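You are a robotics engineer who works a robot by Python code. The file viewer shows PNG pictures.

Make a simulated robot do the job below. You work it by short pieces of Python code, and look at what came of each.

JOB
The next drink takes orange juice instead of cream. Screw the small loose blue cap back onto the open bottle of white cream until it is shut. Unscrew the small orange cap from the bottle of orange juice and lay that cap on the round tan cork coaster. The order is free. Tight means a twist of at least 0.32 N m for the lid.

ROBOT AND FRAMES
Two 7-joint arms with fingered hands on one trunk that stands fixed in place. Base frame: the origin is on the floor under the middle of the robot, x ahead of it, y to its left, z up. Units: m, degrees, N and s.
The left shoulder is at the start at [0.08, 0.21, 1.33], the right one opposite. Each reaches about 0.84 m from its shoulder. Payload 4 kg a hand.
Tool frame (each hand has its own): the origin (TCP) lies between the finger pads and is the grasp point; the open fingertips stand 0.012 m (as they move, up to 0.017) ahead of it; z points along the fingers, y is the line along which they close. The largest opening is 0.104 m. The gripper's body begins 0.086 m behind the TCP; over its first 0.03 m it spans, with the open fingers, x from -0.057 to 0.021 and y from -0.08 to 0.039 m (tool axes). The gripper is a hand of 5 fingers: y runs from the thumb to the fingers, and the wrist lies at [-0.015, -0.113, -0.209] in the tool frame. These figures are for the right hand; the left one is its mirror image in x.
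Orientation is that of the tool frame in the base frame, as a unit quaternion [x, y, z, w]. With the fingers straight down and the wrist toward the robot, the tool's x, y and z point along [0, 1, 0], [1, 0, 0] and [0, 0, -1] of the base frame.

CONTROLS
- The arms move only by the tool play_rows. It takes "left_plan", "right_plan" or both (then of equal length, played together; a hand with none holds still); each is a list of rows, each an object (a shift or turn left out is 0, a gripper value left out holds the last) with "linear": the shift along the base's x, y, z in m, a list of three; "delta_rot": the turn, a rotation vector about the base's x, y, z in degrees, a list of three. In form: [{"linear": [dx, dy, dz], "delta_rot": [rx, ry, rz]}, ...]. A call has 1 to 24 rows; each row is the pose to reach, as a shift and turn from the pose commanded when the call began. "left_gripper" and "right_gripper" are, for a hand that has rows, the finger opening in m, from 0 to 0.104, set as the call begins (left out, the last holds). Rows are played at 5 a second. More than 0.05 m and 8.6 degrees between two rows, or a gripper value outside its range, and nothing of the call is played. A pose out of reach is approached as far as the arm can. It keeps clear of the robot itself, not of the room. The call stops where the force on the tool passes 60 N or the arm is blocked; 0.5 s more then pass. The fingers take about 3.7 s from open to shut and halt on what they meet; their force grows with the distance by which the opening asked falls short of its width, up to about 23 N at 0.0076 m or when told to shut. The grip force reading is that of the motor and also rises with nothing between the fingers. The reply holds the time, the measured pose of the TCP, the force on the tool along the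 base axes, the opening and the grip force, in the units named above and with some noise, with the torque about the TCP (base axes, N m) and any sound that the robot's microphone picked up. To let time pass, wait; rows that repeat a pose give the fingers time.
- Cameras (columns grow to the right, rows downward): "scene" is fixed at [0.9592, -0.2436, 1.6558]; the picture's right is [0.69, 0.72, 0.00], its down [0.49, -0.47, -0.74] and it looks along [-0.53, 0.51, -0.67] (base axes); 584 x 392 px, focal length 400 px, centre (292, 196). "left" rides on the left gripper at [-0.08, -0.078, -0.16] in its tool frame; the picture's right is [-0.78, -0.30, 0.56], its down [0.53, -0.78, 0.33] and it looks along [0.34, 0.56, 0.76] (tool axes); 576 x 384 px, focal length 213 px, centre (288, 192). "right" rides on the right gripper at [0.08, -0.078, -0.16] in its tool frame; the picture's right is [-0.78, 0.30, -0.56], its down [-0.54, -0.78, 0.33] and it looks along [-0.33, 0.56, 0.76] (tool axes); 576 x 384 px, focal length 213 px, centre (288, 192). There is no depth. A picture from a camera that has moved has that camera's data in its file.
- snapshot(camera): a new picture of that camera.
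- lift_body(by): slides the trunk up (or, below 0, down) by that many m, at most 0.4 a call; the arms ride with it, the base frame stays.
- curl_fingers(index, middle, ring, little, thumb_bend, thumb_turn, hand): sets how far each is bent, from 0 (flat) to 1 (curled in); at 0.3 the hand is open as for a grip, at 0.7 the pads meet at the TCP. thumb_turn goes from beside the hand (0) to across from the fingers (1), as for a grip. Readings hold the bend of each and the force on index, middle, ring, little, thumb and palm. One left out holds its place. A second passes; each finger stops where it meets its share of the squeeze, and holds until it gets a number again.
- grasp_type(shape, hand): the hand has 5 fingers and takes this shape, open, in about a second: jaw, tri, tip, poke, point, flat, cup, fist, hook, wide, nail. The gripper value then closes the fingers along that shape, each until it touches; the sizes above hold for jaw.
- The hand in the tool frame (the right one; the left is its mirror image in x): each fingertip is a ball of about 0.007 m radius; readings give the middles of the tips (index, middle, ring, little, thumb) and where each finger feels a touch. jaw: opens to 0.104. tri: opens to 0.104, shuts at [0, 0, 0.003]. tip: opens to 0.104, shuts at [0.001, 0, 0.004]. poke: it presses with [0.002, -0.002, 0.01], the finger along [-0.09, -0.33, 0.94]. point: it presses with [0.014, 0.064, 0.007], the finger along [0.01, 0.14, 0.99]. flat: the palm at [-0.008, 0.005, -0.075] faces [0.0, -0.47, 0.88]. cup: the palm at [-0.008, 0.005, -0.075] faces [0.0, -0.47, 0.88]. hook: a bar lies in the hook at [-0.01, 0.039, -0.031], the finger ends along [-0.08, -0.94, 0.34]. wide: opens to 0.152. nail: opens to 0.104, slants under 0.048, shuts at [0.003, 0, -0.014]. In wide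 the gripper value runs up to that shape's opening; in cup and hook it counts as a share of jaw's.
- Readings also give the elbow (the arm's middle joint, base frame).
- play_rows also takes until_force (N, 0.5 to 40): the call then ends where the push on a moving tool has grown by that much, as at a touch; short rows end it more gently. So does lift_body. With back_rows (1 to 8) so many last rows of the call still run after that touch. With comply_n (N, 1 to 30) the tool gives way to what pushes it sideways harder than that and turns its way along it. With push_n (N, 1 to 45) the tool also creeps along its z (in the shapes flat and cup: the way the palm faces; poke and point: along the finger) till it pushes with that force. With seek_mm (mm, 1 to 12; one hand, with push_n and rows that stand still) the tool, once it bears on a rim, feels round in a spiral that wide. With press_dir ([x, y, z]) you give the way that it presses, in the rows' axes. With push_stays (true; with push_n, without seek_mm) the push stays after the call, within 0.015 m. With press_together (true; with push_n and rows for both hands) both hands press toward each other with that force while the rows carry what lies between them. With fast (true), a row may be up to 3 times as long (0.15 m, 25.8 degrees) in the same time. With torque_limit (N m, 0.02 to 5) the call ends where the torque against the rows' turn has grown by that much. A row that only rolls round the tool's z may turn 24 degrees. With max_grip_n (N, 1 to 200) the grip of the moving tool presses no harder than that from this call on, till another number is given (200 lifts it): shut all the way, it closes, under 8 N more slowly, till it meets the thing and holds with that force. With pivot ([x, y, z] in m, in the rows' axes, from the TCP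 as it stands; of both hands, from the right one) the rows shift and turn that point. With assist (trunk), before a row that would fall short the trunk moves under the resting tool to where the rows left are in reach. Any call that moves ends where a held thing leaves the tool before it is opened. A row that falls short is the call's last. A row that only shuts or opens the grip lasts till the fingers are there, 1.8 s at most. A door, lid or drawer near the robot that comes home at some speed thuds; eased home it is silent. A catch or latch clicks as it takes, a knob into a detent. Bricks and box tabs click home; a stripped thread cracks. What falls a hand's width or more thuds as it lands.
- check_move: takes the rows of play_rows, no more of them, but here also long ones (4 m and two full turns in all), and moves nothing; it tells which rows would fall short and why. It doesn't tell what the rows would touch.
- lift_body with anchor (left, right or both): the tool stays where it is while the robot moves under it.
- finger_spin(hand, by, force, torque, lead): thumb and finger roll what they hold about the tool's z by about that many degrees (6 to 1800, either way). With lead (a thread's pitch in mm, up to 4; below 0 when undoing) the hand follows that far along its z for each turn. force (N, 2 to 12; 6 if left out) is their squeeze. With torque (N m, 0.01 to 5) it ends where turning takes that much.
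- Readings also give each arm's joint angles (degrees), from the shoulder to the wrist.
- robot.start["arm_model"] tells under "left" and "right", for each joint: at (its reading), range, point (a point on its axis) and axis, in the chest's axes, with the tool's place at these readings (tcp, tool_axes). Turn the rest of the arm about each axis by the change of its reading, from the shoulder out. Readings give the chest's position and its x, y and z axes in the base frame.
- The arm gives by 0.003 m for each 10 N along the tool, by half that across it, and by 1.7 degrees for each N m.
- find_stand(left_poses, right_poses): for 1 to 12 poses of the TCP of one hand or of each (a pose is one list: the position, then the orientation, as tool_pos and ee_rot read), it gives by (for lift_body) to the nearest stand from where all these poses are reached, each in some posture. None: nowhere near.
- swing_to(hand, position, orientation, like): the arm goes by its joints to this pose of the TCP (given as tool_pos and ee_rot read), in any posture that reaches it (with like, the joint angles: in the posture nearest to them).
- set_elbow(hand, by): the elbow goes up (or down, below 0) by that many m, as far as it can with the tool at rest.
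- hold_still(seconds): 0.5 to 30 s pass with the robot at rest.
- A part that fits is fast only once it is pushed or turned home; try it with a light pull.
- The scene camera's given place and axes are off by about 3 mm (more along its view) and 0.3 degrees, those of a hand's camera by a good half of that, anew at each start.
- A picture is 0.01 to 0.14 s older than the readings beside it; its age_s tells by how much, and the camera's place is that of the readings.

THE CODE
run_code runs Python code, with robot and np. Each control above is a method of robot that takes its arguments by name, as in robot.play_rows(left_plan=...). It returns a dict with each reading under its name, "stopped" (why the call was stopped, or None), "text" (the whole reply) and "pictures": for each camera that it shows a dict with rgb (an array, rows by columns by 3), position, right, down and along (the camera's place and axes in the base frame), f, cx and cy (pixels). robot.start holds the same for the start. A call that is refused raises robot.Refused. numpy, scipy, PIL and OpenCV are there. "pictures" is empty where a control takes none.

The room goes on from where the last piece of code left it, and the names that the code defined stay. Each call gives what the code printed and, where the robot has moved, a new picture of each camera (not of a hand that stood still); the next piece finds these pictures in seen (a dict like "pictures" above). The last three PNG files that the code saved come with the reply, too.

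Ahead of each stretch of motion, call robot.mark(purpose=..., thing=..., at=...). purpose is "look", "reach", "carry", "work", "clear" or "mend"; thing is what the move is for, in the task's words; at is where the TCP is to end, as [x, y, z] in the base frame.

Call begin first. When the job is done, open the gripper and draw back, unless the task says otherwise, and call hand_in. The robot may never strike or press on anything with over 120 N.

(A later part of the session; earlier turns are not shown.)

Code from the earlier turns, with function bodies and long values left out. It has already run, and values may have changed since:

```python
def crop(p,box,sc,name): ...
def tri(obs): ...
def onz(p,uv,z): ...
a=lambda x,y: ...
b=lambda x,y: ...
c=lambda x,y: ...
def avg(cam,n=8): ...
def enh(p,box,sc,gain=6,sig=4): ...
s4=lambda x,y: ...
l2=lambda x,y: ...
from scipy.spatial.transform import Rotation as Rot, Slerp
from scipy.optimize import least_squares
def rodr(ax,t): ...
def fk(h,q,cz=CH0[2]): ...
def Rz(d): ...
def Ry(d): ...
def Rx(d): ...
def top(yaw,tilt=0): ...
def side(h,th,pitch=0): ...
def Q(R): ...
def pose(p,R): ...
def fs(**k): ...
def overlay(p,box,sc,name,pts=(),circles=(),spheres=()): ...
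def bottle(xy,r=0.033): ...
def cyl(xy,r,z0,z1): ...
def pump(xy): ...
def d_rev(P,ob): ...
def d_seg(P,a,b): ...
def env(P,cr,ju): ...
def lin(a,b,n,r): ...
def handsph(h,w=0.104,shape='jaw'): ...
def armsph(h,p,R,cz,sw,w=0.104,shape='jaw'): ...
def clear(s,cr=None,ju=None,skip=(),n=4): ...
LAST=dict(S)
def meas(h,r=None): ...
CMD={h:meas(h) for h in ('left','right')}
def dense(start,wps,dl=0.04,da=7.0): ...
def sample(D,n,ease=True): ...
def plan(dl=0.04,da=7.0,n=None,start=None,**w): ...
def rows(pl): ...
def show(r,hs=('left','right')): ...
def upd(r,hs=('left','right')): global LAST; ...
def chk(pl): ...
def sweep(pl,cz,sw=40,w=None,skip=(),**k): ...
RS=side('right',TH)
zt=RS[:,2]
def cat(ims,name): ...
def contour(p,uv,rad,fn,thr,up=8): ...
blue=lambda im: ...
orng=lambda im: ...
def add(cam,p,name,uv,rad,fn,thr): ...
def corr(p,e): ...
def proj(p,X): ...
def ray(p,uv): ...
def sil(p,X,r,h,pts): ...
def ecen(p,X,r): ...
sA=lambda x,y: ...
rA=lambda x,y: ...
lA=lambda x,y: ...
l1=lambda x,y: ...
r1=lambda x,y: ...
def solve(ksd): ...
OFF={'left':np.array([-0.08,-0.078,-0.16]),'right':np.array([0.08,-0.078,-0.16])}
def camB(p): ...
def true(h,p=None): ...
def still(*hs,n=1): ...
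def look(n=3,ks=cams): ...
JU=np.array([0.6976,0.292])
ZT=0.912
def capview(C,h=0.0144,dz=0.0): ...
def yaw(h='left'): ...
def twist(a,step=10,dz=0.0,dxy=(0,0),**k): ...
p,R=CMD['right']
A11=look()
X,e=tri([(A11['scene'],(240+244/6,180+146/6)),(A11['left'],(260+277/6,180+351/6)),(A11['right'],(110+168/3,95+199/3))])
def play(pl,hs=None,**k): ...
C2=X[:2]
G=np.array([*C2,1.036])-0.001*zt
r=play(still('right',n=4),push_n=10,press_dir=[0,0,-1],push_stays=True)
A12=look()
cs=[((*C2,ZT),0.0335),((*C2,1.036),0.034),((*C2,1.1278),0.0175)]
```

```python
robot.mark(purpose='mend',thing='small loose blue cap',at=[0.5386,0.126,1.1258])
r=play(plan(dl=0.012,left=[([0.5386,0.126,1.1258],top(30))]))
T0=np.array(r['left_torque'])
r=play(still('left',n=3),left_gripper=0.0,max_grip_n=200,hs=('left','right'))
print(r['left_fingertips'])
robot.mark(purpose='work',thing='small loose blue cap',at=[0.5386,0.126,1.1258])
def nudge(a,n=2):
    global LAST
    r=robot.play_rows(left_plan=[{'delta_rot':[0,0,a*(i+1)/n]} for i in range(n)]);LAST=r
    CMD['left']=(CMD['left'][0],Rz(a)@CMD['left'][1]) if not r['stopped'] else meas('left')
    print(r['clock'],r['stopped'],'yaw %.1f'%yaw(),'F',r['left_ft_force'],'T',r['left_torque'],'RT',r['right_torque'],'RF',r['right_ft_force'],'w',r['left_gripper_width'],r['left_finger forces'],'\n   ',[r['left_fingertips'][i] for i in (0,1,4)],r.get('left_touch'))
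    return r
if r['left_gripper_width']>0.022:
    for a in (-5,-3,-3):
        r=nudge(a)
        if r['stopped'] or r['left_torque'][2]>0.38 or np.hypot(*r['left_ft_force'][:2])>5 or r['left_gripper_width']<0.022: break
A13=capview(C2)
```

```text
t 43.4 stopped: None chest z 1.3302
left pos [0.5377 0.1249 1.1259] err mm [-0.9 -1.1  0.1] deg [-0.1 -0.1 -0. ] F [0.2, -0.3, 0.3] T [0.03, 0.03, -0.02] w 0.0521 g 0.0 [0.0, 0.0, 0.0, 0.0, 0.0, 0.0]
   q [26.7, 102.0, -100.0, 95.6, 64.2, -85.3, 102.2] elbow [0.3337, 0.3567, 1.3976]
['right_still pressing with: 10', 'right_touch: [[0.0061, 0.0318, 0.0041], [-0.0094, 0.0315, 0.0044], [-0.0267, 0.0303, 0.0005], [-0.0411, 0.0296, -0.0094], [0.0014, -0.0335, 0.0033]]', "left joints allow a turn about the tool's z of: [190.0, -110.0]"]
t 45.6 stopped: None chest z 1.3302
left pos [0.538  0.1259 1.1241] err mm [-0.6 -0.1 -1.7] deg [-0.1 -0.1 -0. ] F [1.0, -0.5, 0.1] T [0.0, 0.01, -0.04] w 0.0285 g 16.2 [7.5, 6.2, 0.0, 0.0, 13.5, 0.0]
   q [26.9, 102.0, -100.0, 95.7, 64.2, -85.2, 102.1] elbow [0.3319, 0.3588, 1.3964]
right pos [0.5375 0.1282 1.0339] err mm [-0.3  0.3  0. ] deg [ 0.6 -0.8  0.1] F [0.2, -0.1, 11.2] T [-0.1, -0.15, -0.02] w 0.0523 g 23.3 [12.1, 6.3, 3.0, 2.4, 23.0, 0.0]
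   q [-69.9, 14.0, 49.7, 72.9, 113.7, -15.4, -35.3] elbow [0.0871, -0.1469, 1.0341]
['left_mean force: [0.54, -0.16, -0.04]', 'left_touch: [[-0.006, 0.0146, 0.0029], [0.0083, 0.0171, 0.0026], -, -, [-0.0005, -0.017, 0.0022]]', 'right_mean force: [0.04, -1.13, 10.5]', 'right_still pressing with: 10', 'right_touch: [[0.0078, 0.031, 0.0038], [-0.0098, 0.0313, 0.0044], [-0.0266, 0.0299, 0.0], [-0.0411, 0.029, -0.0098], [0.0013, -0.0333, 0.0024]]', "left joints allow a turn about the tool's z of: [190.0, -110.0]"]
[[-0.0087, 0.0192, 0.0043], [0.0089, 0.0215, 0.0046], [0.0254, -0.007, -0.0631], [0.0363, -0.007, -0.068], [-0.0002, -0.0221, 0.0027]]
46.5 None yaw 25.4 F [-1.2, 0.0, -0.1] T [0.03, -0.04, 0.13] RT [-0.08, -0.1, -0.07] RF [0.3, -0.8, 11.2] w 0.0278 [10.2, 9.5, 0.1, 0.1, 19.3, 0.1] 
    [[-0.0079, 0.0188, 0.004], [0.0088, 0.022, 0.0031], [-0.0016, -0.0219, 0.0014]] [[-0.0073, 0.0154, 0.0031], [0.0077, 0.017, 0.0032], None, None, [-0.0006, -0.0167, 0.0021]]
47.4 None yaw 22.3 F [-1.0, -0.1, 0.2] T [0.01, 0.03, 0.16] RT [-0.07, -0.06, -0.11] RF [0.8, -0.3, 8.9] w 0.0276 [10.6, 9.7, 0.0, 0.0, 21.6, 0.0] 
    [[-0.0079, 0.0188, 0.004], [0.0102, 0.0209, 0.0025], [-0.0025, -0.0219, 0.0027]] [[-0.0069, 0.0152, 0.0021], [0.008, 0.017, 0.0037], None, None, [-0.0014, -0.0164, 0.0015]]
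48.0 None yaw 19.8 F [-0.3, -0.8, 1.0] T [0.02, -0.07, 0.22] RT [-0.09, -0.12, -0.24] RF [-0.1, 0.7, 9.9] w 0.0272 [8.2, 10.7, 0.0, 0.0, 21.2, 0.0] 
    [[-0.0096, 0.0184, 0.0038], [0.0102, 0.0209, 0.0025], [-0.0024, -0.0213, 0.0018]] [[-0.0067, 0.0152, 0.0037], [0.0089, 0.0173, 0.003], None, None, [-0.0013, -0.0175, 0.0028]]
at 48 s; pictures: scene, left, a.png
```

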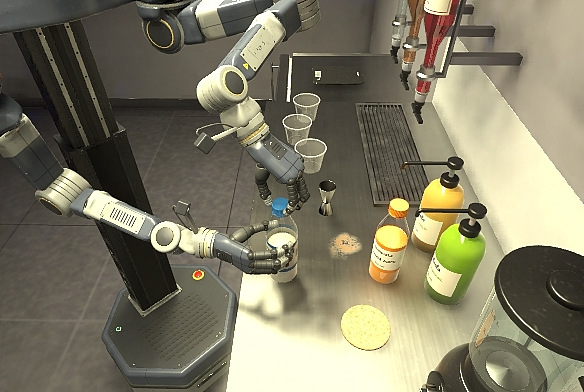

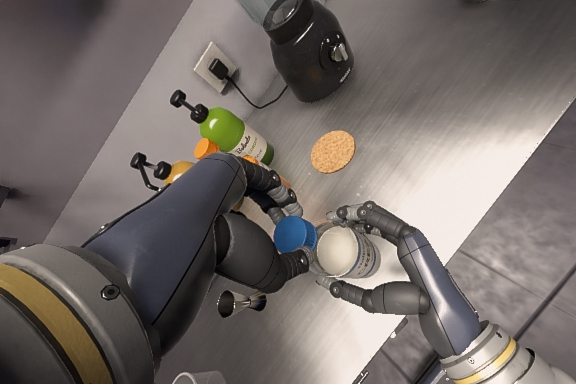

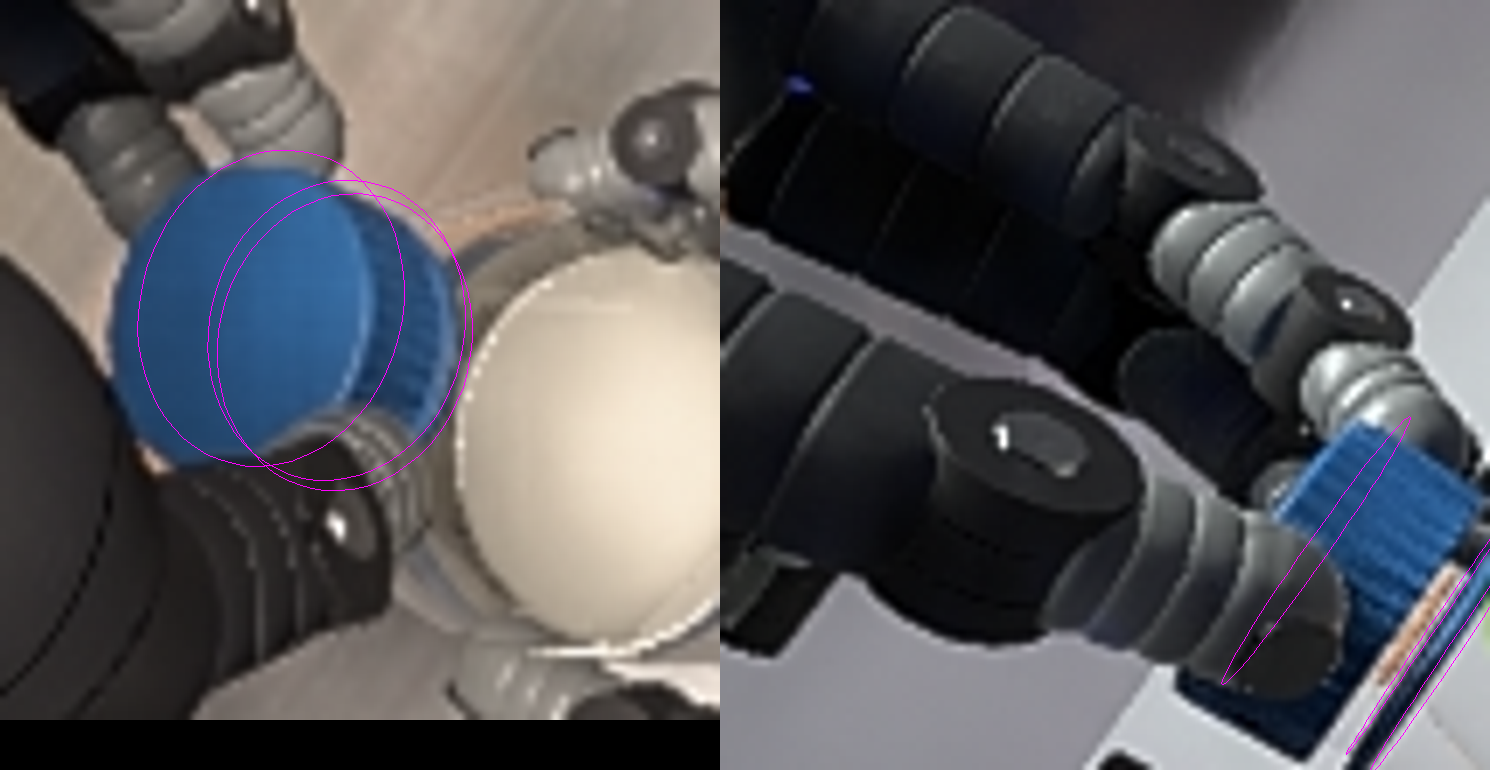

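```python
for a in (-5,-3,-3,-3):
    r=nudge(a)
    if r['stopped'] or r['left_torque'][2]>0.39 or np.hypot(*r['left_ft_force'][:2])>5 or r['left_gripper_width']<0.0235: break
A14=look()
cat([overlay(A['right'],(140,120,230,210),8,None) for A in (A13,A14)],'a.png')
cat([overlay(A['left'],(260,195,350,285),8,None) for A in (A13,A14)],'b.png')
```

```text
48.9 None yaw 14.7 F [-0.5, -2.3, 0.0] T [0.03, -0.02, 0.3] RT [-0.06, -0.06, -0.3] RF [-0.1, 2.1, 11.0] w 0.0273 [9.0, 10.8, 0.1, 0.1, 22.3, 0.0] 
    [[-0.0087, 0.0177, 0.0023], [0.0102, 0.0209, 0.0025], [-0.0024, -0.0213, 0.0018]] [[-0.0062, 0.0142, 0.0028], [0.0086, 0.0173, 0.0016], None, None, [-0.0008, -0.0164, 0.0011]]
49.8 None yaw 11.8 F [-0.7, -1.2, -0.1] T [0.01, -0.05, 0.35] RT [-0.08, -0.07, -0.33] RF [1.1, 1.4, 9.7] w 0.0263 [8.1, 11.3, 0.0, 0.1, 21.8, 0.0] 
    [[-0.0088, 0.0178, 0.0047], [0.0102, 0.0209, 0.0025], [-0.0024, -0.0213, 0.0018]] [[-0.0072, 0.0141, 0.0026], [0.0085, 0.0175, 0.002], None, None, [-0.0006, -0.0167, 0.0012]]
50.5 None yaw 8.9 F [-1.1, -2.0, 0.3] T [0.05, -0.01, 0.39] RT [-0.15, -0.01, -0.37] RF [0.8, 1.8, 10.0] w 0.0264 [7.5, 11.9, 0.0, 0.1, 22.6, 0.0] 
    [[-0.0083, 0.0168, 0.004], [0.0102, 0.0209, 0.0025], [-0.0024, -0.0213, 0.0018]] [[-0.0063, 0.013, 0.0029], [0.0096, 0.0169, 0.003], None, None, [-0.0012, -0.0173, 0.0024]]
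51.4 None yaw 5.9 F [-1.7, -2.0, 0.3] T [-0.01, -0.01, 0.44] RT [-0.16, -0.01, -0.43] RF [1.5, 3.1, 10.2] w 0.0263 [7.4, 12.6, 0.0, 0.1, 23.2, 0.0] 
    [[-0.0083, 0.0168, 0.004], [0.0102, 0.0209, 0.0025], [-0.0024, -0.0213, 0.0018]] [[-0.0066, 0.0132, 0.0028], [0.0082, 0.0173, 0.0031], None, None, [-0.0007, -0.0172, 0.0022]]
at 51 s; pictures: scene, left, a.png, b.png
```

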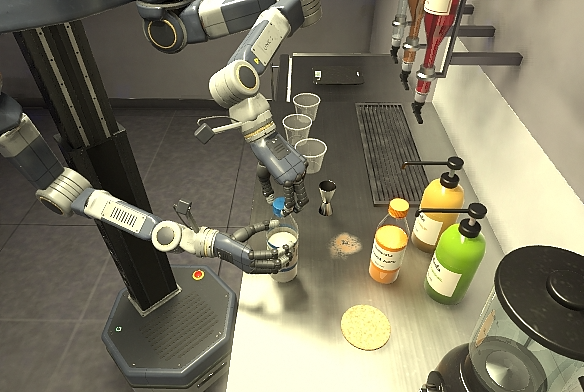

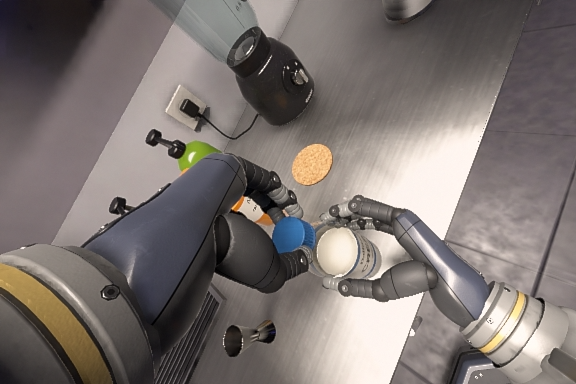

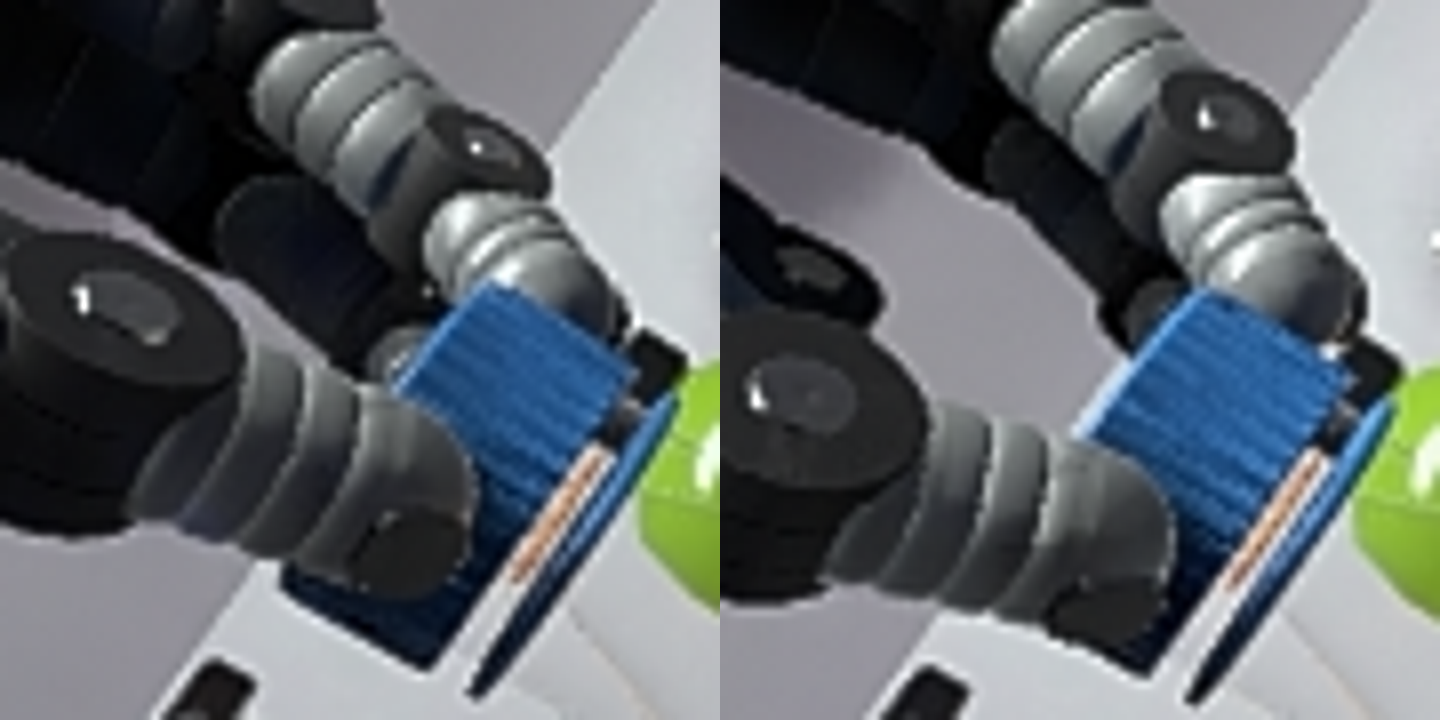

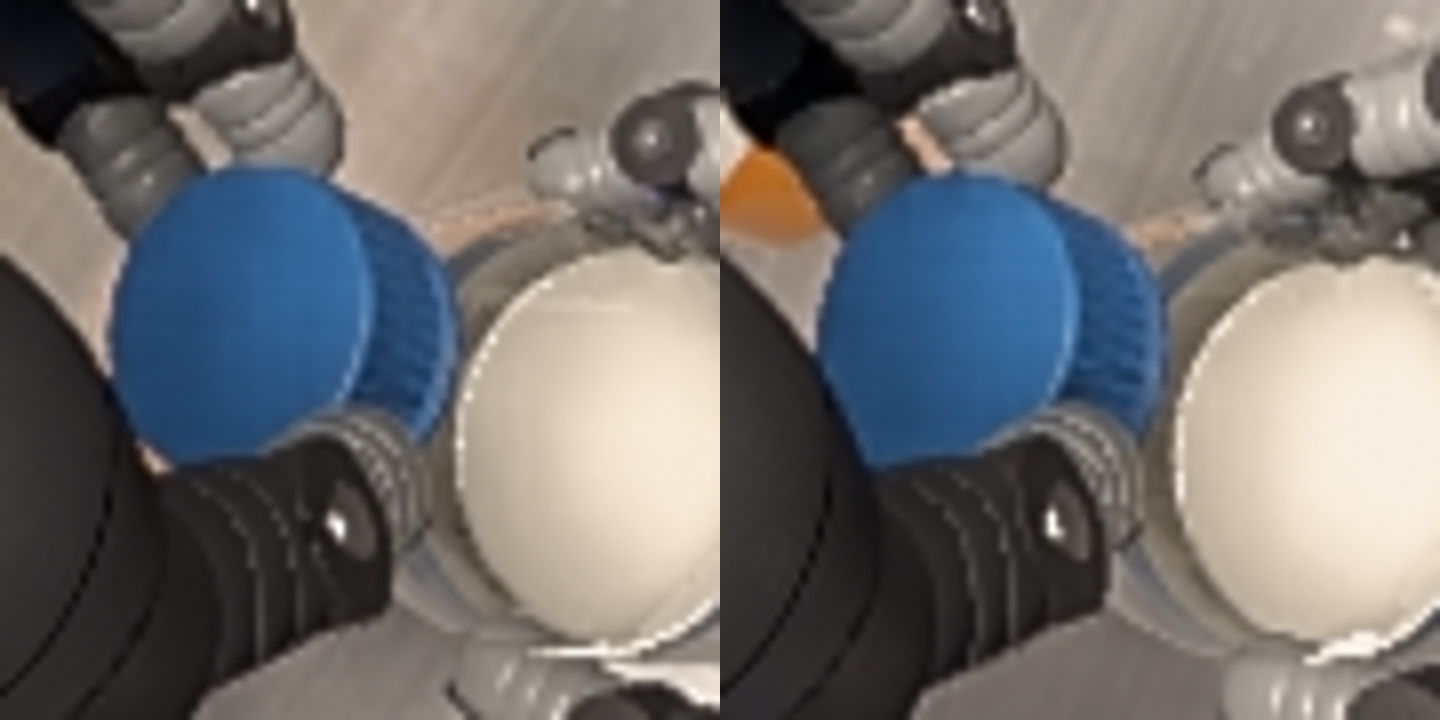

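```python
from scipy.optimize import minimize
CR=np.array([0.538,0.127])
CZ=1.11
def rclear(v,ju=JU,w=0.104,skip=()):
    s,d,E=armsph('right',v[:3],side('right',v[3]),CZ,15,w);D=env(s[:,:3],CR,ju)
    return {k:(x-s[:,3]).min() for k,x in D.items() if k not in skip},d
st=np.array([0.538-0.06*zt[0],0.128-0.06*zt[1],1.04,72]);en=np.array([JU[0]-0.001,JU[1]-0.001,1.034,44.5])
init=np.array([st,[0.46,0.085,1.05,72],[0.41,0.14,1.06,70],[0.43,0.21,1.06,62],[0.49,0.255,1.06,48],[0.56,0.265,1.06,35],[0.635,0.27,1.05,31],[0.67,0.282,1.04,38],en])
N=22;ti=np.linspace(0,len(init)-1,N);V0=np.array([np.interp(ti,np.arange(len(init)),init[:,k]) for k in range(4)]).T
SC=np.array([1,1,1,0.003])
def resid(x):
    V=np.vstack([st,x.reshape(-1,4)/SC,en]);o=[np.diff(V*SC,axis=0).ravel()*0.5,np.diff(V*SC,2,axis=0).ravel()*1.5,0.15*(V[:,2]-1.04)]
    for v in V[1:-1]:
        c_,d=rclear(v);o.append([4*max(0,0.035-c_['cream']),4*max(0,0.035-c_['jig']),4*max(0,0.018-c_['juice']),6*max(0,d-0.585)])
    return np.concatenate(o)
from scipy.sparse import lil_matrix
x0=(V0[1:-1]*SC).ravel();nr=len(resid(x0));sp_=lil_matrix((nr,len(x0)),dtype=int)
def setsp(r0,r1,i0,i1):
    a_=max(i0-1,0)*4;b_=min(i1,N-2)*4
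    if b_>a_: sp_[r0:r1,a_:b_]=1
k=0
for i in range(N-1): setsp(k,k+4,i,i+1);k+=4
for i in range(N-2): setsp(k,k+4,i,i+2);k+=4
for i in range(N): setsp(k,k+1,i,i);k+=1
for i in range(1,N-1): setsp(k,k+4,i,i);k+=4
so=least_squares(resid,x0,jac_sparsity=sp_,max_nfev=25,diff_step=1e-4)
HV=np.vstack([st,so.x.reshape(-1,4)/SC,en])
for v in HV:
    c_,d=rclear(v);print(v,round(d,3),[(k,round(float(x),3)) for k,x in sorted(c_.items(),key=lambda t:t[1])[:3]])
for J,th in (((0.64,0.28),40),((0.64,0.28),36),((0.63,0.275),36),((0.65,0.28),38)):
    c_,d=rclear(np.array([*J,1.034,th]),J,0.06,('juice',));print(J,th,round(d,3),[(k,round(float(x),3)) for k,x in sorted(c_.items(),key=lambda t:t[1])[:3]])
    print('   ',[(y,round(float(armsph('left',np.array([*J,1.126]),top(y),CZ,90,0.05,'tri')[1]),3),clear(armsph('left',np.array([*J,1.126]),top(y),CZ,90,0.05,'tri')[0],ju=J,skip=('juice',),n=1)[0]) for y in (-70,-55,-30,0,30,60,80,95)])
```

```text
[ 0.5195  0.0709  1.04   72.    ] 0.302 [('cream', 0.039), ('table', 0.071), ('juice', 0.223)]
[ 0.4988  0.0727  1.0405 65.656 ] 0.28 [('cream', 0.035), ('table', 0.073), ('jig', 0.222)]
[ 0.4788  0.0772  1.041  59.6456] 0.267 [('cream', 0.035), ('table', 0.074), ('jig', 0.215)]
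[ 0.4606  0.0864  1.0413 54.2616] 0.267 [('cream', 0.035), ('table', 0.077), ('jig', 0.204)]
[ 0.445   0.1003  1.0415 49.5476] 0.278 [('cream', 0.035), ('table', 0.079), ('jig', 0.191)]
[ 0.4328  0.1179  1.0416 45.4819] 0.298 [('cream', 0.035), ('table', 0.079), ('jig', 0.175)]
[ 0.4248  0.1381  1.0417 42.0427] 0.324 [('cream', 0.035), ('table', 0.078), ('jig', 0.158)]
[ 0.4216  0.1601  1.0418 39.202 ] 0.352 [('cream', 0.035), ('table', 0.076), ('jig', 0.138)]
[ 0.4236  0.1825  1.0418 36.9292] 0.382 [('cream', 0.035), ('table', 0.074), ('jig', 0.117)]
[ 0.4313  0.2043  1.0419 35.1872] 0.411 [('cream', 0.035), ('table', 0.073), ('jig', 0.095)]
[ 0.4441  0.2246  1.0419 33.9063] 0.438 [('cream', 0.036), ('table', 0.071), ('jig', 0.072)]
[ 0.4607  0.2429  1.0419 32.9933] 0.464 [('cream', 0.039), ('jig', 0.053), ('table', 0.071)]
[ 0.4803  0.2587  1.0418 32.4013] 0.487 [('cream', 0.038), ('jig', 0.039), ('table', 0.069)]
[ 0.5022  0.2712  1.0417 32.1209] 0.507 [('cream', 0.035), ('jig', 0.035), ('table', 0.064)]
[ 0.526   0.2792  1.0414 32.1795] 0.523 [('cream', 0.034), ('jig', 0.036), ('table', 0.059)]
[ 0.5514  0.2817  1.0409 32.6094] 0.535 [('jig', 0.036), ('cream', 0.037), ('table', 0.055)]
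[ 0.5776  0.2809  1.0403 33.3803] 0.543 [('cream', 0.04), ('jig', 0.046), ('table', 0.053)]
[ 0.604   0.2785  1.0395 34.5062] 0.551 [('cream', 0.036), ('juice', 0.041), ('jig', 0.043)]
[ 0.6298  0.2765  1.0385 36.0433] 0.559 [('juice', 0.026), ('cream', 0.039), ('jig', 0.045)]
[ 0.6545  0.2765  1.0373 38.0966] 0.567 [('juice', 0.018), ('cream', 0.045), ('table', 0.051)]
[ 0.677   0.2805  1.0358 40.8393] 0.577 [('juice', 0.016), ('cream', 0.035), ('jig', 0.051)]
[ 0.6966  0.291   1.034  44.5   ] 0.589 [('juice', 0.016), ('cream', 0.032), ('jig', 0.053)]
(0.64, 0.28) 40 0.556 [('table', 0.046), ('cream', 0.046), ('jig', 0.052)]
    [(-70, 0.607, (0.041, 'gsp')), (-55, 0.579, (0.042, 'gsp')), (-30, 0.537, (0.047, 'ysp')), (0, 0.506, (0.041, 'ysp')), (30, 0.506, (0.038, 'ysp')), (60, 0.538, (0.044, 'ysp')), (80, 0.571, (0.042, 'ysp')), (95, 0.599, (0.041, 'ysp'))]
(0.64, 0.28) 36 0.568 [('jig', 0.04), ('cream', 0.047), ('table', 0.049)]
    [(-70, 0.607, (0.041, 'gsp')), (-55, 0.579, (0.042, 'gsp')), (-30, 0.537, (0.047, 'ysp')), (0, 0.506, (0.041, 'ysp')), (30, 0.506, (0.038, 'ysp')), (60, 0.538, (0.044, 'ysp')), (80, 0.571, (0.042, 'ysp')), (95, 0.599, (0.041, 'ysp'))]
(0.63, 0.275) 36 0.558 [('cream', 0.038), ('jig', 0.045), ('table', 0.047)]
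    [(-70, 0.596, (0.051, 'gsp')), (-55, 0.569, (0.051, 'gsp')), (-30, 0.527, (0.05, 'ysp')), (0, 0.496, (0.044, 'ysp')), (30, 0.497, (0.046, 'ysp')), (60, 0.529, (0.048, 'ysp')), (80, 0.562, (0.049, 'ysp')), (95, 0.59, (0.047, 'ysp'))]
(0.65, 0.28) 38 0.568 [('jig', 0.047), ('table', 0.048), ('cream', 0.05)]
    [(-70, 0.615, (0.031, 'gsp')), (-55, 0.588, (0.033, 'gsp')), (-30, 0.546, (0.041, 'gsp')), (0, 0.515, (0.038, 'gsp')), (30, 0.515, (0.036, 'ysp')), (60, 0.547, (0.046, 'ysp')), (80, 0.58, (0.041, 'ysp')), (95, 0.608, (0.042, 'ysp'))]
at 51 s; pictures: none, as the robot has not moved
```

```python
robot.mark(purpose='clear',thing='bottle of white cream and its blue cap',at=[0.59,0.25,1.19])
r=play(still('left'),left_gripper=0.056)
r=play(still('right'),right_gripper=0.104,hs=('left','right'))
for h in OFF: CMD[h]=meas(h)
pL=CMD['left'][0]
pl=plan(dl=0.03,left=[(pL+[0.001,0.003,0.03],top(2)),([0.59,0.25,1.19],top(-50))],right=[(st[:3],side('right',72))])
chk(pl)
if r['left_gripper_width']>0.05 and r['right_gripper_width']>0.09:
    r=play(pl)
    robot.mark(purpose='reach',thing='bottle of orange juice',at=[float(v) for v in en[:3]])
    r=upd(robot.lift_body(by=-0.22,anchor='both'))
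```

```text
t 52.9 stopped: None chest z 1.3308
left pos [0.5393 0.1273 1.1264] err mm [0.7 1.3 0.6] deg [0.1 0.2 0.1] F [0.6, -0.8, 0.7] T [-0.02, 0.03, -0.01] w 0.0557 g 0.2 [0.0, 0.0, 0.1, 0.0, 0.1, 0.0]
   q [36.5, 101.4, -98.4, 100.5, 63.2, -68.5, 77.8] elbow [0.302, 0.4015, 1.3951]
['left_mean force: [-0.33, -1.26, -0.93]', 'right_mean force: [1.12, 0.92, 10.27]', 'right_still pressing with: 10', 'right_touch: [[0.0062, 0.0293, 0.004], [-0.0095, 0.0307, 0.0033], [-0.0271, 0.03, 0.0001], [-0.0411, 0.0287, -0.0105], [-0.0004, -0.0333, 0.0033]]', "left joints allow a turn about the tool's z of: [160.0, -140.0]"]
t 54.6 stopped: None chest z 1.3306
left pos [0.5393 0.128  1.1258] err mm [0.7 2.  0. ] deg [0.1 0.2 0.1] F [1.3, 1.0, -0.2] T [0.03, -0.03, -0.01] w 0.0555 g 0.0 [0.0, 0.0, 0.0, 0.1, 0.0, 0.0]
   q [36.5, 101.4, -98.4, 100.7, 63.1, -68.6, 77.9] elbow [0.302, 0.4015, 1.3951]
right pos [0.5384 0.1271 1.0268] err mm [ 0.6 -0.8 -7.1] deg [ 0.2 -0.1 -0. ] F [-0.5, -0.1, -0.1] T [-0.03, 0.04, 0.0] w 0.1037 g 0.1 [0.0, 0.1, 0.1, 0.0, 0.0, 0.0]
   q [-70.0, 13.7, 49.9, 72.5, 113.9, -15.3, -35.4] elbow [0.0885, -0.1514, 1.0366]
['left_mean force: [-0.01, -0.01, -0.12]', 'right_mean force: [0.28, 0.15, 2.51]', "right joints allow a turn about the tool's z of: [0.0, -90.0]"]
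10 rows; ['every row is in reach']
t 57.4 stopped: None chest z 1.3307
left pos [0.5885 0.2482 1.1909] err mm [-1.5 -1.8  0.9] deg [-0.5 -0.2  0.2] F [0.5, -0.1, 0.1] T [0.0, 0.01, 0.0] w 0.0555 g 0.0 [0.0, 0.0, 0.0, 0.1, 0.0, 0.0]
   q [51.1, 90.4, -75.7, 69.9, 105.1, -71.4, -32.5] elbow [0.2528, 0.4566, 1.3272]
right pos [0.5194 0.071  1.0385] err mm [-0.1  0.1 -1.5] deg [-0.1 -0.  -0. ] F [-0.1, 0.2, -0.2] T [-0.01, 0.03, 0.01] w 0.1037 g 0.0 [0.0, 0.0, 0.0, 0.0, 0.1, 0.0]
   q [-68.4, 2.4, 46.6, 83.6, 108.7, -14.0, -21.0] elbow [0.0668, -0.2058, 1.0313]
["left joints allow a turn about the tool's z of: [60.0, -30.0]", "right joints allow a turn about the tool's z of: [0.0, 0.0]"]
t 59.1 stopped: None chest z 1.2525
left pos [0.5904 0.2498 1.1912] err mm [ 0.4 -0.2  1.2] deg [-0.4 -0.3  0.2] F [-0.1, 0.5, -0.8] T [-0.02, 0.02, 0.01] w 0.0555 g 0.0 [0.0, 0.1, 0.1, 0.0, 0.0, 0.0]
   q [48.9, 99.2, -71.4, 64.3, 110.1, -78.5, -31.2] elbow [0.2592, 0.4449, 1.2941]
right pos [0.5197 0.0713 1.0386] err mm [ 0.2  0.4 -1.4] deg [-0.1 -0.  -0. ] F [-0.3, 0.5, 0.6] T [-0.01, 0.02, -0.03] w 0.1037 g 0.0 [0.1, 0.1, 0.1, 0.0, 0.0, 0.0]
   q [-68.1, 4.9, 47.3, 96.8, 53.5, -17.8, 34.2] elbow [0.0721, -0.1943, 0.9524]
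['left hand out of reach, approached as far as the arm can: row 1']
at 59 s; pictures: scene, right, left
```

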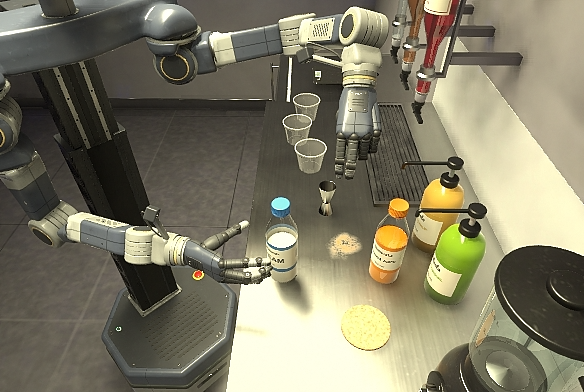

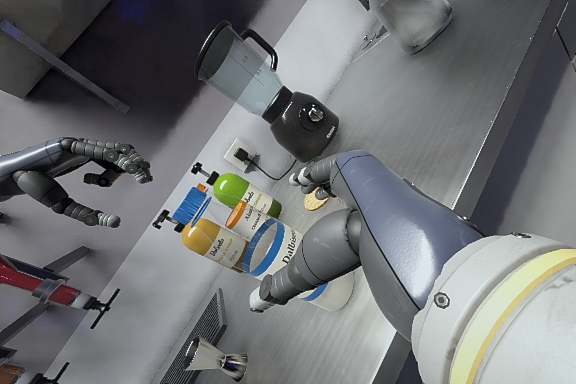

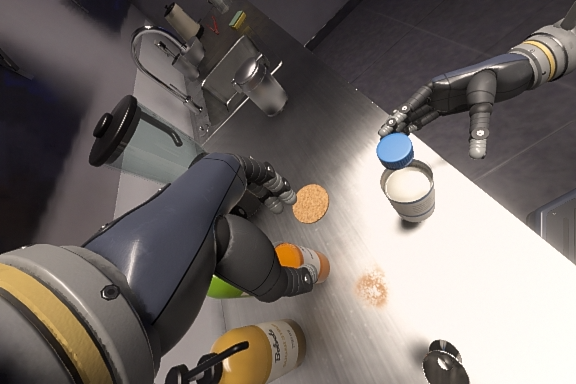

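```python
print(LAST['text'])
for h in OFF: CMD[h]=meas(h)
p=CMD['left'][0]
chk({'left':[(p+[0,0,0.02*i],CMD['left'][1]) for i in range(1,8)]})
for y in (-30,-10): chk({'left':[(p,top(y))]+[(p+[0,0,0.02*i],top(y)) for i in range(1,8)]})
dz=1.2525-1.11
W=np.array([0.632,0.28,1.126+dz])
chk({'left':[(W,top(y)) for y in list(range(-50,-71,-10))+list(range(-60,101,10))]})
chk({'right':[(v[:3]+[0,0,dz],side('right',v[3])) for v in HV]})
```

```text
clock: 59.1
left_tool_pos: [0.5904, 0.2498, 1.1912]
left_ee_rot: [0.939, 0.344, 0.001, 0.004]
left_ft_force: [-0.1, 0.5, -0.8]
left_torque: [-0.02, 0.02, 0.01]
left_gripper_width: 0.0555
left_grip_force: 0.0
left_shape: tri
left_bend: [0.49, 0.49, 0.95, 0.96, 0.5, 1.0]
left_finger forces: [0.0, 0.1, 0.1, 0.0, 0.0, 0.0]
left_fingertips: [[-0.0093, 0.0351, 0.0043], [0.0089, 0.0349, 0.0039], [0.0251, -0.0067, -0.0561], [0.0372, -0.0081, -0.0611], [-0.0006, -0.0357, 0.0028]]
left_joint angles: [48.9, 99.2, -71.4, 64.3, 110.1, -78.5, -31.2]
left_elbow: [0.2592, 0.4449, 1.2941]
left hand out of reach, approached as far as the arm can: row 1
right_tool_pos: [0.5197, 0.0713, 1.0386]
right_ee_rot: [0.572, 0.416, 0.572, -0.415]
right_ft_force: [-0.3, 0.5, 0.6]
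right_torque: [-0.01, 0.02, -0.03]
right_gripper_width: 0.1037
right_grip_force: 0.0
right_shape: jaw
right_bend: [0.3, 0.3, 0.3, 0.3, 0.3, 0.97]
right_finger forces: [0.1, 0.1, 0.1, 0.0, 0.0, 0.0]
right_fingertips: [[0.006, 0.0578, 0.0028], [-0.0113, 0.0583, 0.0042], [-0.0288, 0.0596, 0.0001], [-0.0429, 0.0567, -0.0187], [-0.0004, -0.0606, 0.0024]]
right_joint angles: [-68.1, 4.9, 47.3, 96.8, 53.5, -17.8, 34.2]
right_elbow: [0.0721, -0.1943, 0.9524]
trunk travel left (down, up): [-0.628, 0.212]
chest position: [0.0035, 0.0007, 1.2525]
chest axes: [[1.0, 0.0, -0.0025], [0.0, 1.0, -0.001], [0.0025, 0.001, 1.0]]
7 rows; ['every row is in reach']
8 rows; ['every row is in reach']
8 rows; ['every row is in reach']
20 rows; ["left hand would fall short: row 19, 20 (row 19: the arm would meet the robot's body; short by 0.0 m and 10.0 degrees; another posture of the arm reaches the last pose; with assist the robot looks for a place from which the rows are in reach)"]
22 rows; ['right hand would fall short: row 21, 22 (row 21: joint 7 at its end (1 is at the shoulder); short by 0.004 m and 0.0 degrees; another posture of the arm reaches the last pose; with assist the robot looks for a place from which the rows are in reach)']
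at 59 s; pictures: scene
```

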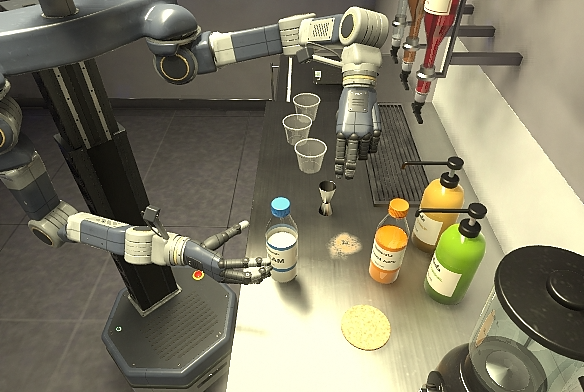

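```python
def swiv(h,pts):
    Sh,E,W=pts[1],pts[3],pts[5];u=(W-Sh)/np.linalg.norm(W-Sh);dn=np.array([0,0,-1.]);dn=dn-u*(dn@u);dn/=np.linalg.norm(dn);out=np.cross(u,dn)*(1 if h=='left' else -1)
    return np.degrees(np.arctan2((E-Sh)@out,(E-Sh)@dn))
def ik(h,p,R,cz,sw,q0):
    def f(q):
        pts,Rq=fk(h,q,cz);return np.r_[(pts[-1]-p)*100,Rot.from_matrix(Rq@R.T).as_rotvec()*30,(swiv(h,pts)-sw)*0.05]
    return least_squares(f,q0).x
qR=np.array(LAST['right_joint angles']);print('swivel now',swiv('right',fk('right',qR,1.2525)[0]),swiv('left',fk('left',LAST['left_joint angles'],1.2525)[0]))
for sw in (0,20,40,60):
    q=qR.copy();print('sw',sw)
    for i,v in enumerate(HV):
        q=ik('right',v[:3],side('right',v[3]),CZ,sw,q)
        if i in (0,2,4,8,12,16,21): print('  ',i,np.round(q))
```

```text
swivel now -4.58776018439751 79.02369253688235
sw 0
   0 [-24.  18.  -0. 112.  18. -41.  77.]
   2 [-40.  12.  -0. 119. -25. -44. 109.]
   4 [-58.  14.  -0. 117. -57. -58. 129.]
   8 [-73.  31.  -0.  93. -80. -76. 145.]
   12 [-70.  48.  -0.  64. -84. -76. 157.]
   16 [-61.  60.  -0.  43. -84. -65. 166.]
   21 [-48.  74.  -0.  15. -92. -41. 182.]
sw 20
   0 [ 18.  25. -50. 112.   9. -37. 102.]
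   2 [ 13.  22. -61. 119. -29. -52. 129.]
   4 [ -9.  23. -57. 117. -51. -72. 140.]
   8 [-48.  35. -35.  93. -67. -90. 149.]
   12 [-57.  51. -26.  64. -68. -86. 160.]
   16 [-53.  61. -23.  43. -66. -72. 168.]
   21 [-46.  74. -21.  15. -72. -43. 183.]
sw 40
   0 [ 32.  40. -74. 112.  -3. -36. 130.]
   2 [ 24.  38. -81. 119. -29. -61. 147.]
   4 [  4.  39. -79. 117. -43. -84. 152.]
   8 [ -33.   46.  -61.   93.  -52. -103.  156.]
   12 [-46.  57. -49.  64. -50. -95. 165.]
   16 [-46.  65. -44.  43. -49. -78. 172.]
   21 [-43.  75. -41.  15. -53. -46. 184.]
sw 60
   0 [ 36.  56. -88. 112. -13. -38. 157.]
   2 [ 25.  55. -92. 119. -26. -69. 164.]
   4 [  6.  56. -91. 117. -33. -95. 165.]
   8 [ -26.   60.  -78.   93.  -35. -113.  167.]
   12 [ -40.   66.  -69.   64.  -32. -102.  173.]
   16 [-41.  71. -65.  43. -31. -83. 178.]
   21 [-42.  77. -61.  15. -35. -48. 187.]
at 59 s; pictures: none, as the robot has not moved
```

```python
def jclear(q,cz):
    pts,R=fk('right',q,cz);s,d,E=armsph('right',pts[-1],R,cz,swiv('right',pts));return pts[-1],R,clear(s,n=2)
print(fk('right',qR,1.2525)[0][-1]-meas('right')[0])
TG={}
for i in (2,3,4,5):
  for sw in (0,15):
    v=HV[i];q=ik('right',v[:3],side('right',v[3]),1.2525,sw,[-70,10,35,100,130,35,-55]);TG[i,sw]=q
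    o=[jclear(qR+(q-qR)*t,1.2525) for t in np.linspace(0,1,11)]
    print(i,sw,np.round(q),min(x[2][0] for x in o),'mid',o[5][0])
q=TG[4,0]
for cz in (1.2,1.15,1.11):
    q=ik('right',HV[4][:3],side('right',HV[4][3]),cz,0,q);print(cz,np.round(q))
for i in range(5,22,2):
    q=ik('right',HV[i][:3],side('right',HV[i][3]),1.11,10,q);print(i,np.round(q))
```

```text
[-0.0023  0.0001  0.0022]
2 0 [-40.  -3.  -0. 103. 119.  20. -30.] (0.031, 'cream') mid [0.4985 0.0733 1.0863]
2 15 [-119.  -12.   69.  103.  117.   30.  -18.] (0.023, 'cream') mid [0.4863 0.0765 1.0688]
3 0 [-49.  -3.  -0. 103. 106.  33. -18.] (0.025, 'cream') mid [0.4904 0.0841 1.0918]
3 15 [-128.  -12.   69.  103.  110.   45.  -13.] (0.016, 'cream') mid [0.4787 0.0851 1.0756]
4 0 [-57.  -1.  -0. 101. 100.  46. -14.] (0.018, 'cream') mid [0.4849 0.0965 1.0982]
4 15 [-147.  -12.   80.  101.  107.   57.  -11.] (0.01, 'cream') mid [0.4727 0.094  1.0757]
5 0 [-64.   3.   0.  98.  97.  56. -13.] (0.007, 'cream') mid [0.4824 0.1097 1.1025]
5 15 [  7.  12. -81.  98. 106.  67. -10.] (-0.001, 'cream') mid [0.4825 0.1213 1.1467]
1.2 [-58.   3.   0. 109. 110.  49. -29.]
1.15 [-58.   8.  -0. 114. 118.  53. -42.]
1.11 [-58.  14.  -0. 117. 123.  58. -51.]
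5 [-38.  20. -30. 113. 118.  72. -42.]
7 [-55.  27. -21. 101. 108.  81. -36.]
9 [-62.  36. -17.  86. 105.  84. -31.]
11 [-63.  45. -14.  71. 104.  83. -25.]
13 [-62.  52. -12.  57. 104.  79. -19.]
15 [-59.  58. -12.  47. 105.  73. -15.]
17 [-54.  62. -11.  39. 105.  65. -12.]
19 [-50.  66. -11.  31. 105.  55.  -8.]
21 [-47.  74. -10.  15.  98.  42.   2.]
at 59 s; pictures: none, as the robot has not moved
```

```python
v=HV[2];q=ik('right',v[:3],side('right',v[3]),1.2525,5,[-70,0,35,100,120,22,-28]);print(np.round(q),min(jclear(qR+(q-qR)*t,1.2525)[2][0] for t in np.linspace(0,1,11)))
robot.mark(purpose='reach',thing='bottle of orange juice',at=[float(x) for x in en[:3]])
r=robot.swing_to(hand='right',position=[float(x) for x in v[:3]],orientation=[float(x) for x in Q(side('right',v[3]))],like=[float(x) for x in q])
CMD['right']=(v[:3].copy(),side('right',v[3]));upd(r)
if r['right_joint angles'][5]>0 and not r['stopped']:
    r=upd(robot.lift_body(by=float(CZ-r['chest position'][2]),anchor='both'))
```

```text
[  89.    5. -133.  103.  117.   23.  -25.] (0.033, 'cream')
t 64.6 stopped: None chest z 1.2535
left pos [0.5897 0.2487 1.1902] err mm [-0.7 -1.1 -1. ] deg [-0.1  0.1 -0. ] F [0.1, 0.1, 0.1] T [-0.04, 0.02, 0.02] w 0.0555 g 0.1 [0.0, 0.0, 0.1, 0.0, 0.0, 0.0]
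   q [48.9, 99.2, -71.3, 64.2, 110.1, -78.6, -31.2] elbow [0.2622, 0.446, 1.2918]
right pos [0.4779 0.0787 1.0421] err mm [-0.9  1.5  1.1] deg [-0.1 -0.3 -0. ] F [-0.5, 0.8, -0.6] T [-0.02, -0.02, -0.03] w 0.1037 g 0.0 [0.0, 0.1, 0.0, 0.1, 0.0, 0.0]
   q [80.4, 6.7, -125.5, 103.7, 115.9, 25.2, -22.6] elbow [0.0751, -0.2619, 0.9548]
[]
t 65.6 stopped: None chest z 1.2419
left pos [0.5901 0.2486 1.1906] err mm [-0.3 -1.2 -0.6] deg [-0.1  0.1 -0. ] F [0.6, 0.1, 0.5] T [-0.02, 0.02, -0.01] w 0.0555 g 0.0 [0.0, 0.0, 0.1, 0.0, 0.0, 0.0]
   q [48.3, 100.4, -70.7, 63.0, 110.6, -79.7, -31.2] elbow [0.2622, 0.446, 1.2856]
right pos [0.4785 0.0775 1.0413] err mm [-0.3  0.3  0.3] deg [ 0.2  0.2 -0. ] F [0.2, 0.9, -0.2] T [-0.01, 0.01, -0.05] w 0.1037 g 0.0 [0.1, 0.0, 0.1, 0.0, 0.0, 0.1]
   q [82.6, 5.5, -126.5, 105.5, 121.4, 25.2, -29.1] elbow [0.0687, -0.2521, 0.9441]
['left hand out of reach, approached as far as the arm can: row 1']
at 66 s; pictures: scene, right
```

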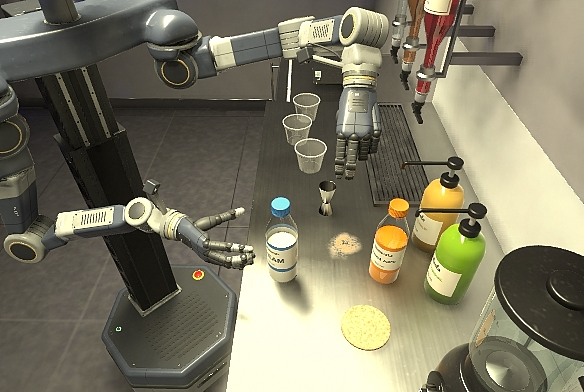

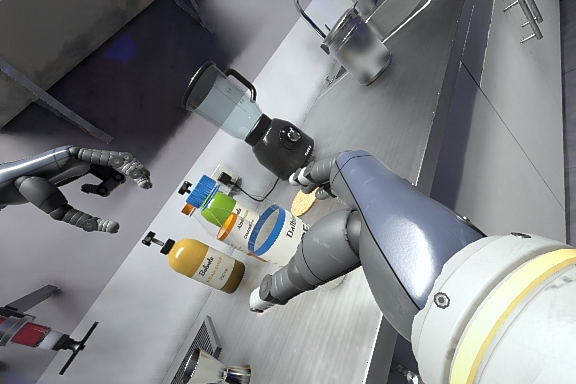

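```python
for h in OFF: CMD[h]=meas(h)
dz=LAST['chest position'][2]-CZ
chk({'right':[(v[:3],side('right',v[3])) for v in HV[3:9]]+[(v[:3]+[0,0,dz],side('right',v[3])) for v in HV[8:]]})
pl=plan(dl=0.025,da=5,right=[(v[:3],side('right',v[3])) for v in HV[3:9]],left=[([0.585,0.25,1.18+dz],top(-45))])
chk(pl);sweep(pl,1.24,15,w={'left':0.056})
for cz in (1.11,1.125,1.14):
    d_=LAST['chest position'][2]-cz
    print(cz);chk({'right':[(v[:3],side('right',v[3])) for v in HV[3:9]]+[(v[:3]+[0,0,d_],side('right',v[3])) for v in HV[8:]]})
    chk({'left':[(np.array([0.632,0.28,1.126+d_]),top(y)) for y in list(range(-50,-71,-10))+list(range(-60,101,10))]})
```

```text
20 rows; ['every row is in reach']
7 rows; ['every row is in reach']
0 ('r', [0.47, 0.081, 1.041], 0.33, [(0.035, 'cream'), (0.076, 'table')]) ('l', [0.59, 0.249, 1.202], 0.495, [(0.099, 'juice'), (0.111, 'cream')]) 0.197
1 ('r', [0.453, 0.092, 1.041], 0.335, [(0.035, 'cream'), (0.078, 'table')]) ('l', [0.589, 0.249, 1.224], 0.501, [(0.114, 'juice'), (0.125, 'cream')]) 0.19
2 ('r', [0.438, 0.109, 1.042], 0.349, [(0.035, 'cream'), (0.079, 'table')]) ('l', [0.588, 0.249, 1.245], 0.507, [(0.131, 'juice'), (0.14, 'cream')]) 0.178
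3 ('r', [0.427, 0.131, 1.042], 0.371, [(0.035, 'cream'), (0.079, 'table')]) ('l', [0.587, 0.249, 1.266], 0.515, [(0.148, 'juice'), (0.154, 'hang')]) 0.147
4 ('r', [0.422, 0.155, 1.042], 0.397, [(0.035, 'cream'), (0.077, 'table')]) ('l', [0.586, 0.25, 1.287], 0.523, [(0.155, 'hang'), (0.167, 'juice')]) 0.121
5 ('r', [0.422, 0.173, 1.042], 0.418, [(0.035, 'cream'), (0.075, 'table')]) ('l', [0.585, 0.25, 1.303], 0.529, [(0.156, 'hang'), (0.181, 'juice')]) 0.106
6 ('r', [0.424, 0.183, 1.042], 0.429, [(0.035, 'cream'), (0.074, 'table')]) ('l', [0.585, 0.25, 1.312], 0.533, [(0.156, 'hang'), (0.189, 'juice')]) 0.101
1.11
20 rows; ['every row is in reach']
20 rows; ["left hand would fall short: row 19, 20 (row 19: the arm would meet the robot's body; short by 0.0 m and 11.0 degrees; the last pose is in reach with the trunk moved by 0.05 m; with assist the robot looks for a place from which the rows are in reach)"]
1.125
20 rows; ['every row is in reach']
20 rows; ["left hand would fall short: row 19, 20 (row 19: the arm would meet the robot's body; short by 0.0 m and 5.0 degrees; another posture of the arm reaches the last pose; with assist the robot looks for a place from which the rows are in reach)"]
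1.14
20 rows; ['every row is in reach']
20 rows; ["left hand would fall short: row 20 (row 20: the arm would meet the robot's body; short by 0.0 m and 6.0 degrees; another posture of the arm reaches the last pose; with assist the robot looks for a place from which the rows are in reach)"]
at 66 s; pictures: scene
```

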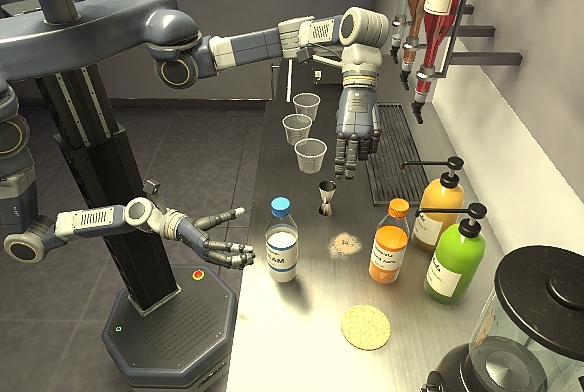

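```python
CZ=1.132;dz=LAST['chest position'][2]-CZ
pl=plan(dl=0.025,da=5,right=[(v[:3],side('right',v[3])) for v in HV[3:9]],left=[([0.585,0.25,1.185+dz],top(-50))])
r=play(pl)
if not r['stopped']:
    r=robot.lift_body(by=float(CZ-r['chest position'][2]),anchor='right');CMD['left']=meas('left',r);upd(r)
```

```text
t 67.4 stopped: None chest z 1.2415
right pos [0.4231 0.1833 1.0415] err mm [-0.5  0.8 -0.3] deg [-0.6 -0.  -0.1] F [0.0, 0.2, -0.7] T [-0.02, -0.02, 0.03] w 0.1037 g 0.1 [0.0, 0.0, 0.0, 0.0, 0.1, 0.0]
   q [67.1, -28.6, -122.4, 81.6, 70.7, 55.9, -9.2] elbow [0.011, -0.0926, 0.9709]
left pos [0.5829 0.2493 1.2957] err mm [-2.1 -0.7  0.8] deg [ 0.4  0.3 -0.4] F [0.6, -0.3, 0.7] T [0.01, -0.03, 0.0] w 0.0555 g 0.1 [0.1, 0.0, 0.1, 0.0, 0.0, 0.1]
   q [36.7, 104.6, -46.4, 47.9, 93.1, -101.3, -30.3] elbow [0.3078, 0.393, 1.3034]
["left joints allow a turn about the tool's z of: [20.0, -10.0]", "right joints allow a turn about the tool's z of: [10.0, -220.0]"]
t 68.9 stopped: None chest z 1.182
left pos [0.5836 0.2507 1.2362] err mm [0. 0. 0.] deg [0. 0. 0.] F [0.4, -0.3, 0.5] T [-0.02, -0.04, -0.04] w 0.0555 g 0.0 [0.0, 0.0, 0.1, 0.1, 0.1, 0.1]
   q [36.6, 104.4, -46.2, 47.9, 92.7, -101.3, -30.3] elbow [0.3079, 0.3974, 1.2444]
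right pos [0.4235 0.1821 1.0418] err mm [-0.1 -0.4 -0. ] deg [-0.2 -0.2  0.1] F [0.1, -0.1, 0.1] T [-0.04, -0.02, 0.0] w 0.1037 g 0.0 [0.1, 0.1, 0.0, 0.0, 0.0, 0.0]
   q [67.0, -33.9, -122.5, 88.6, 72.8, 53.3, -20.3] elbow [-0.0009, -0.0716, 0.9261]
['right hand out of reach, approached as far as the arm can: row 1']
at 69 s; pictures: scene, right, left
```

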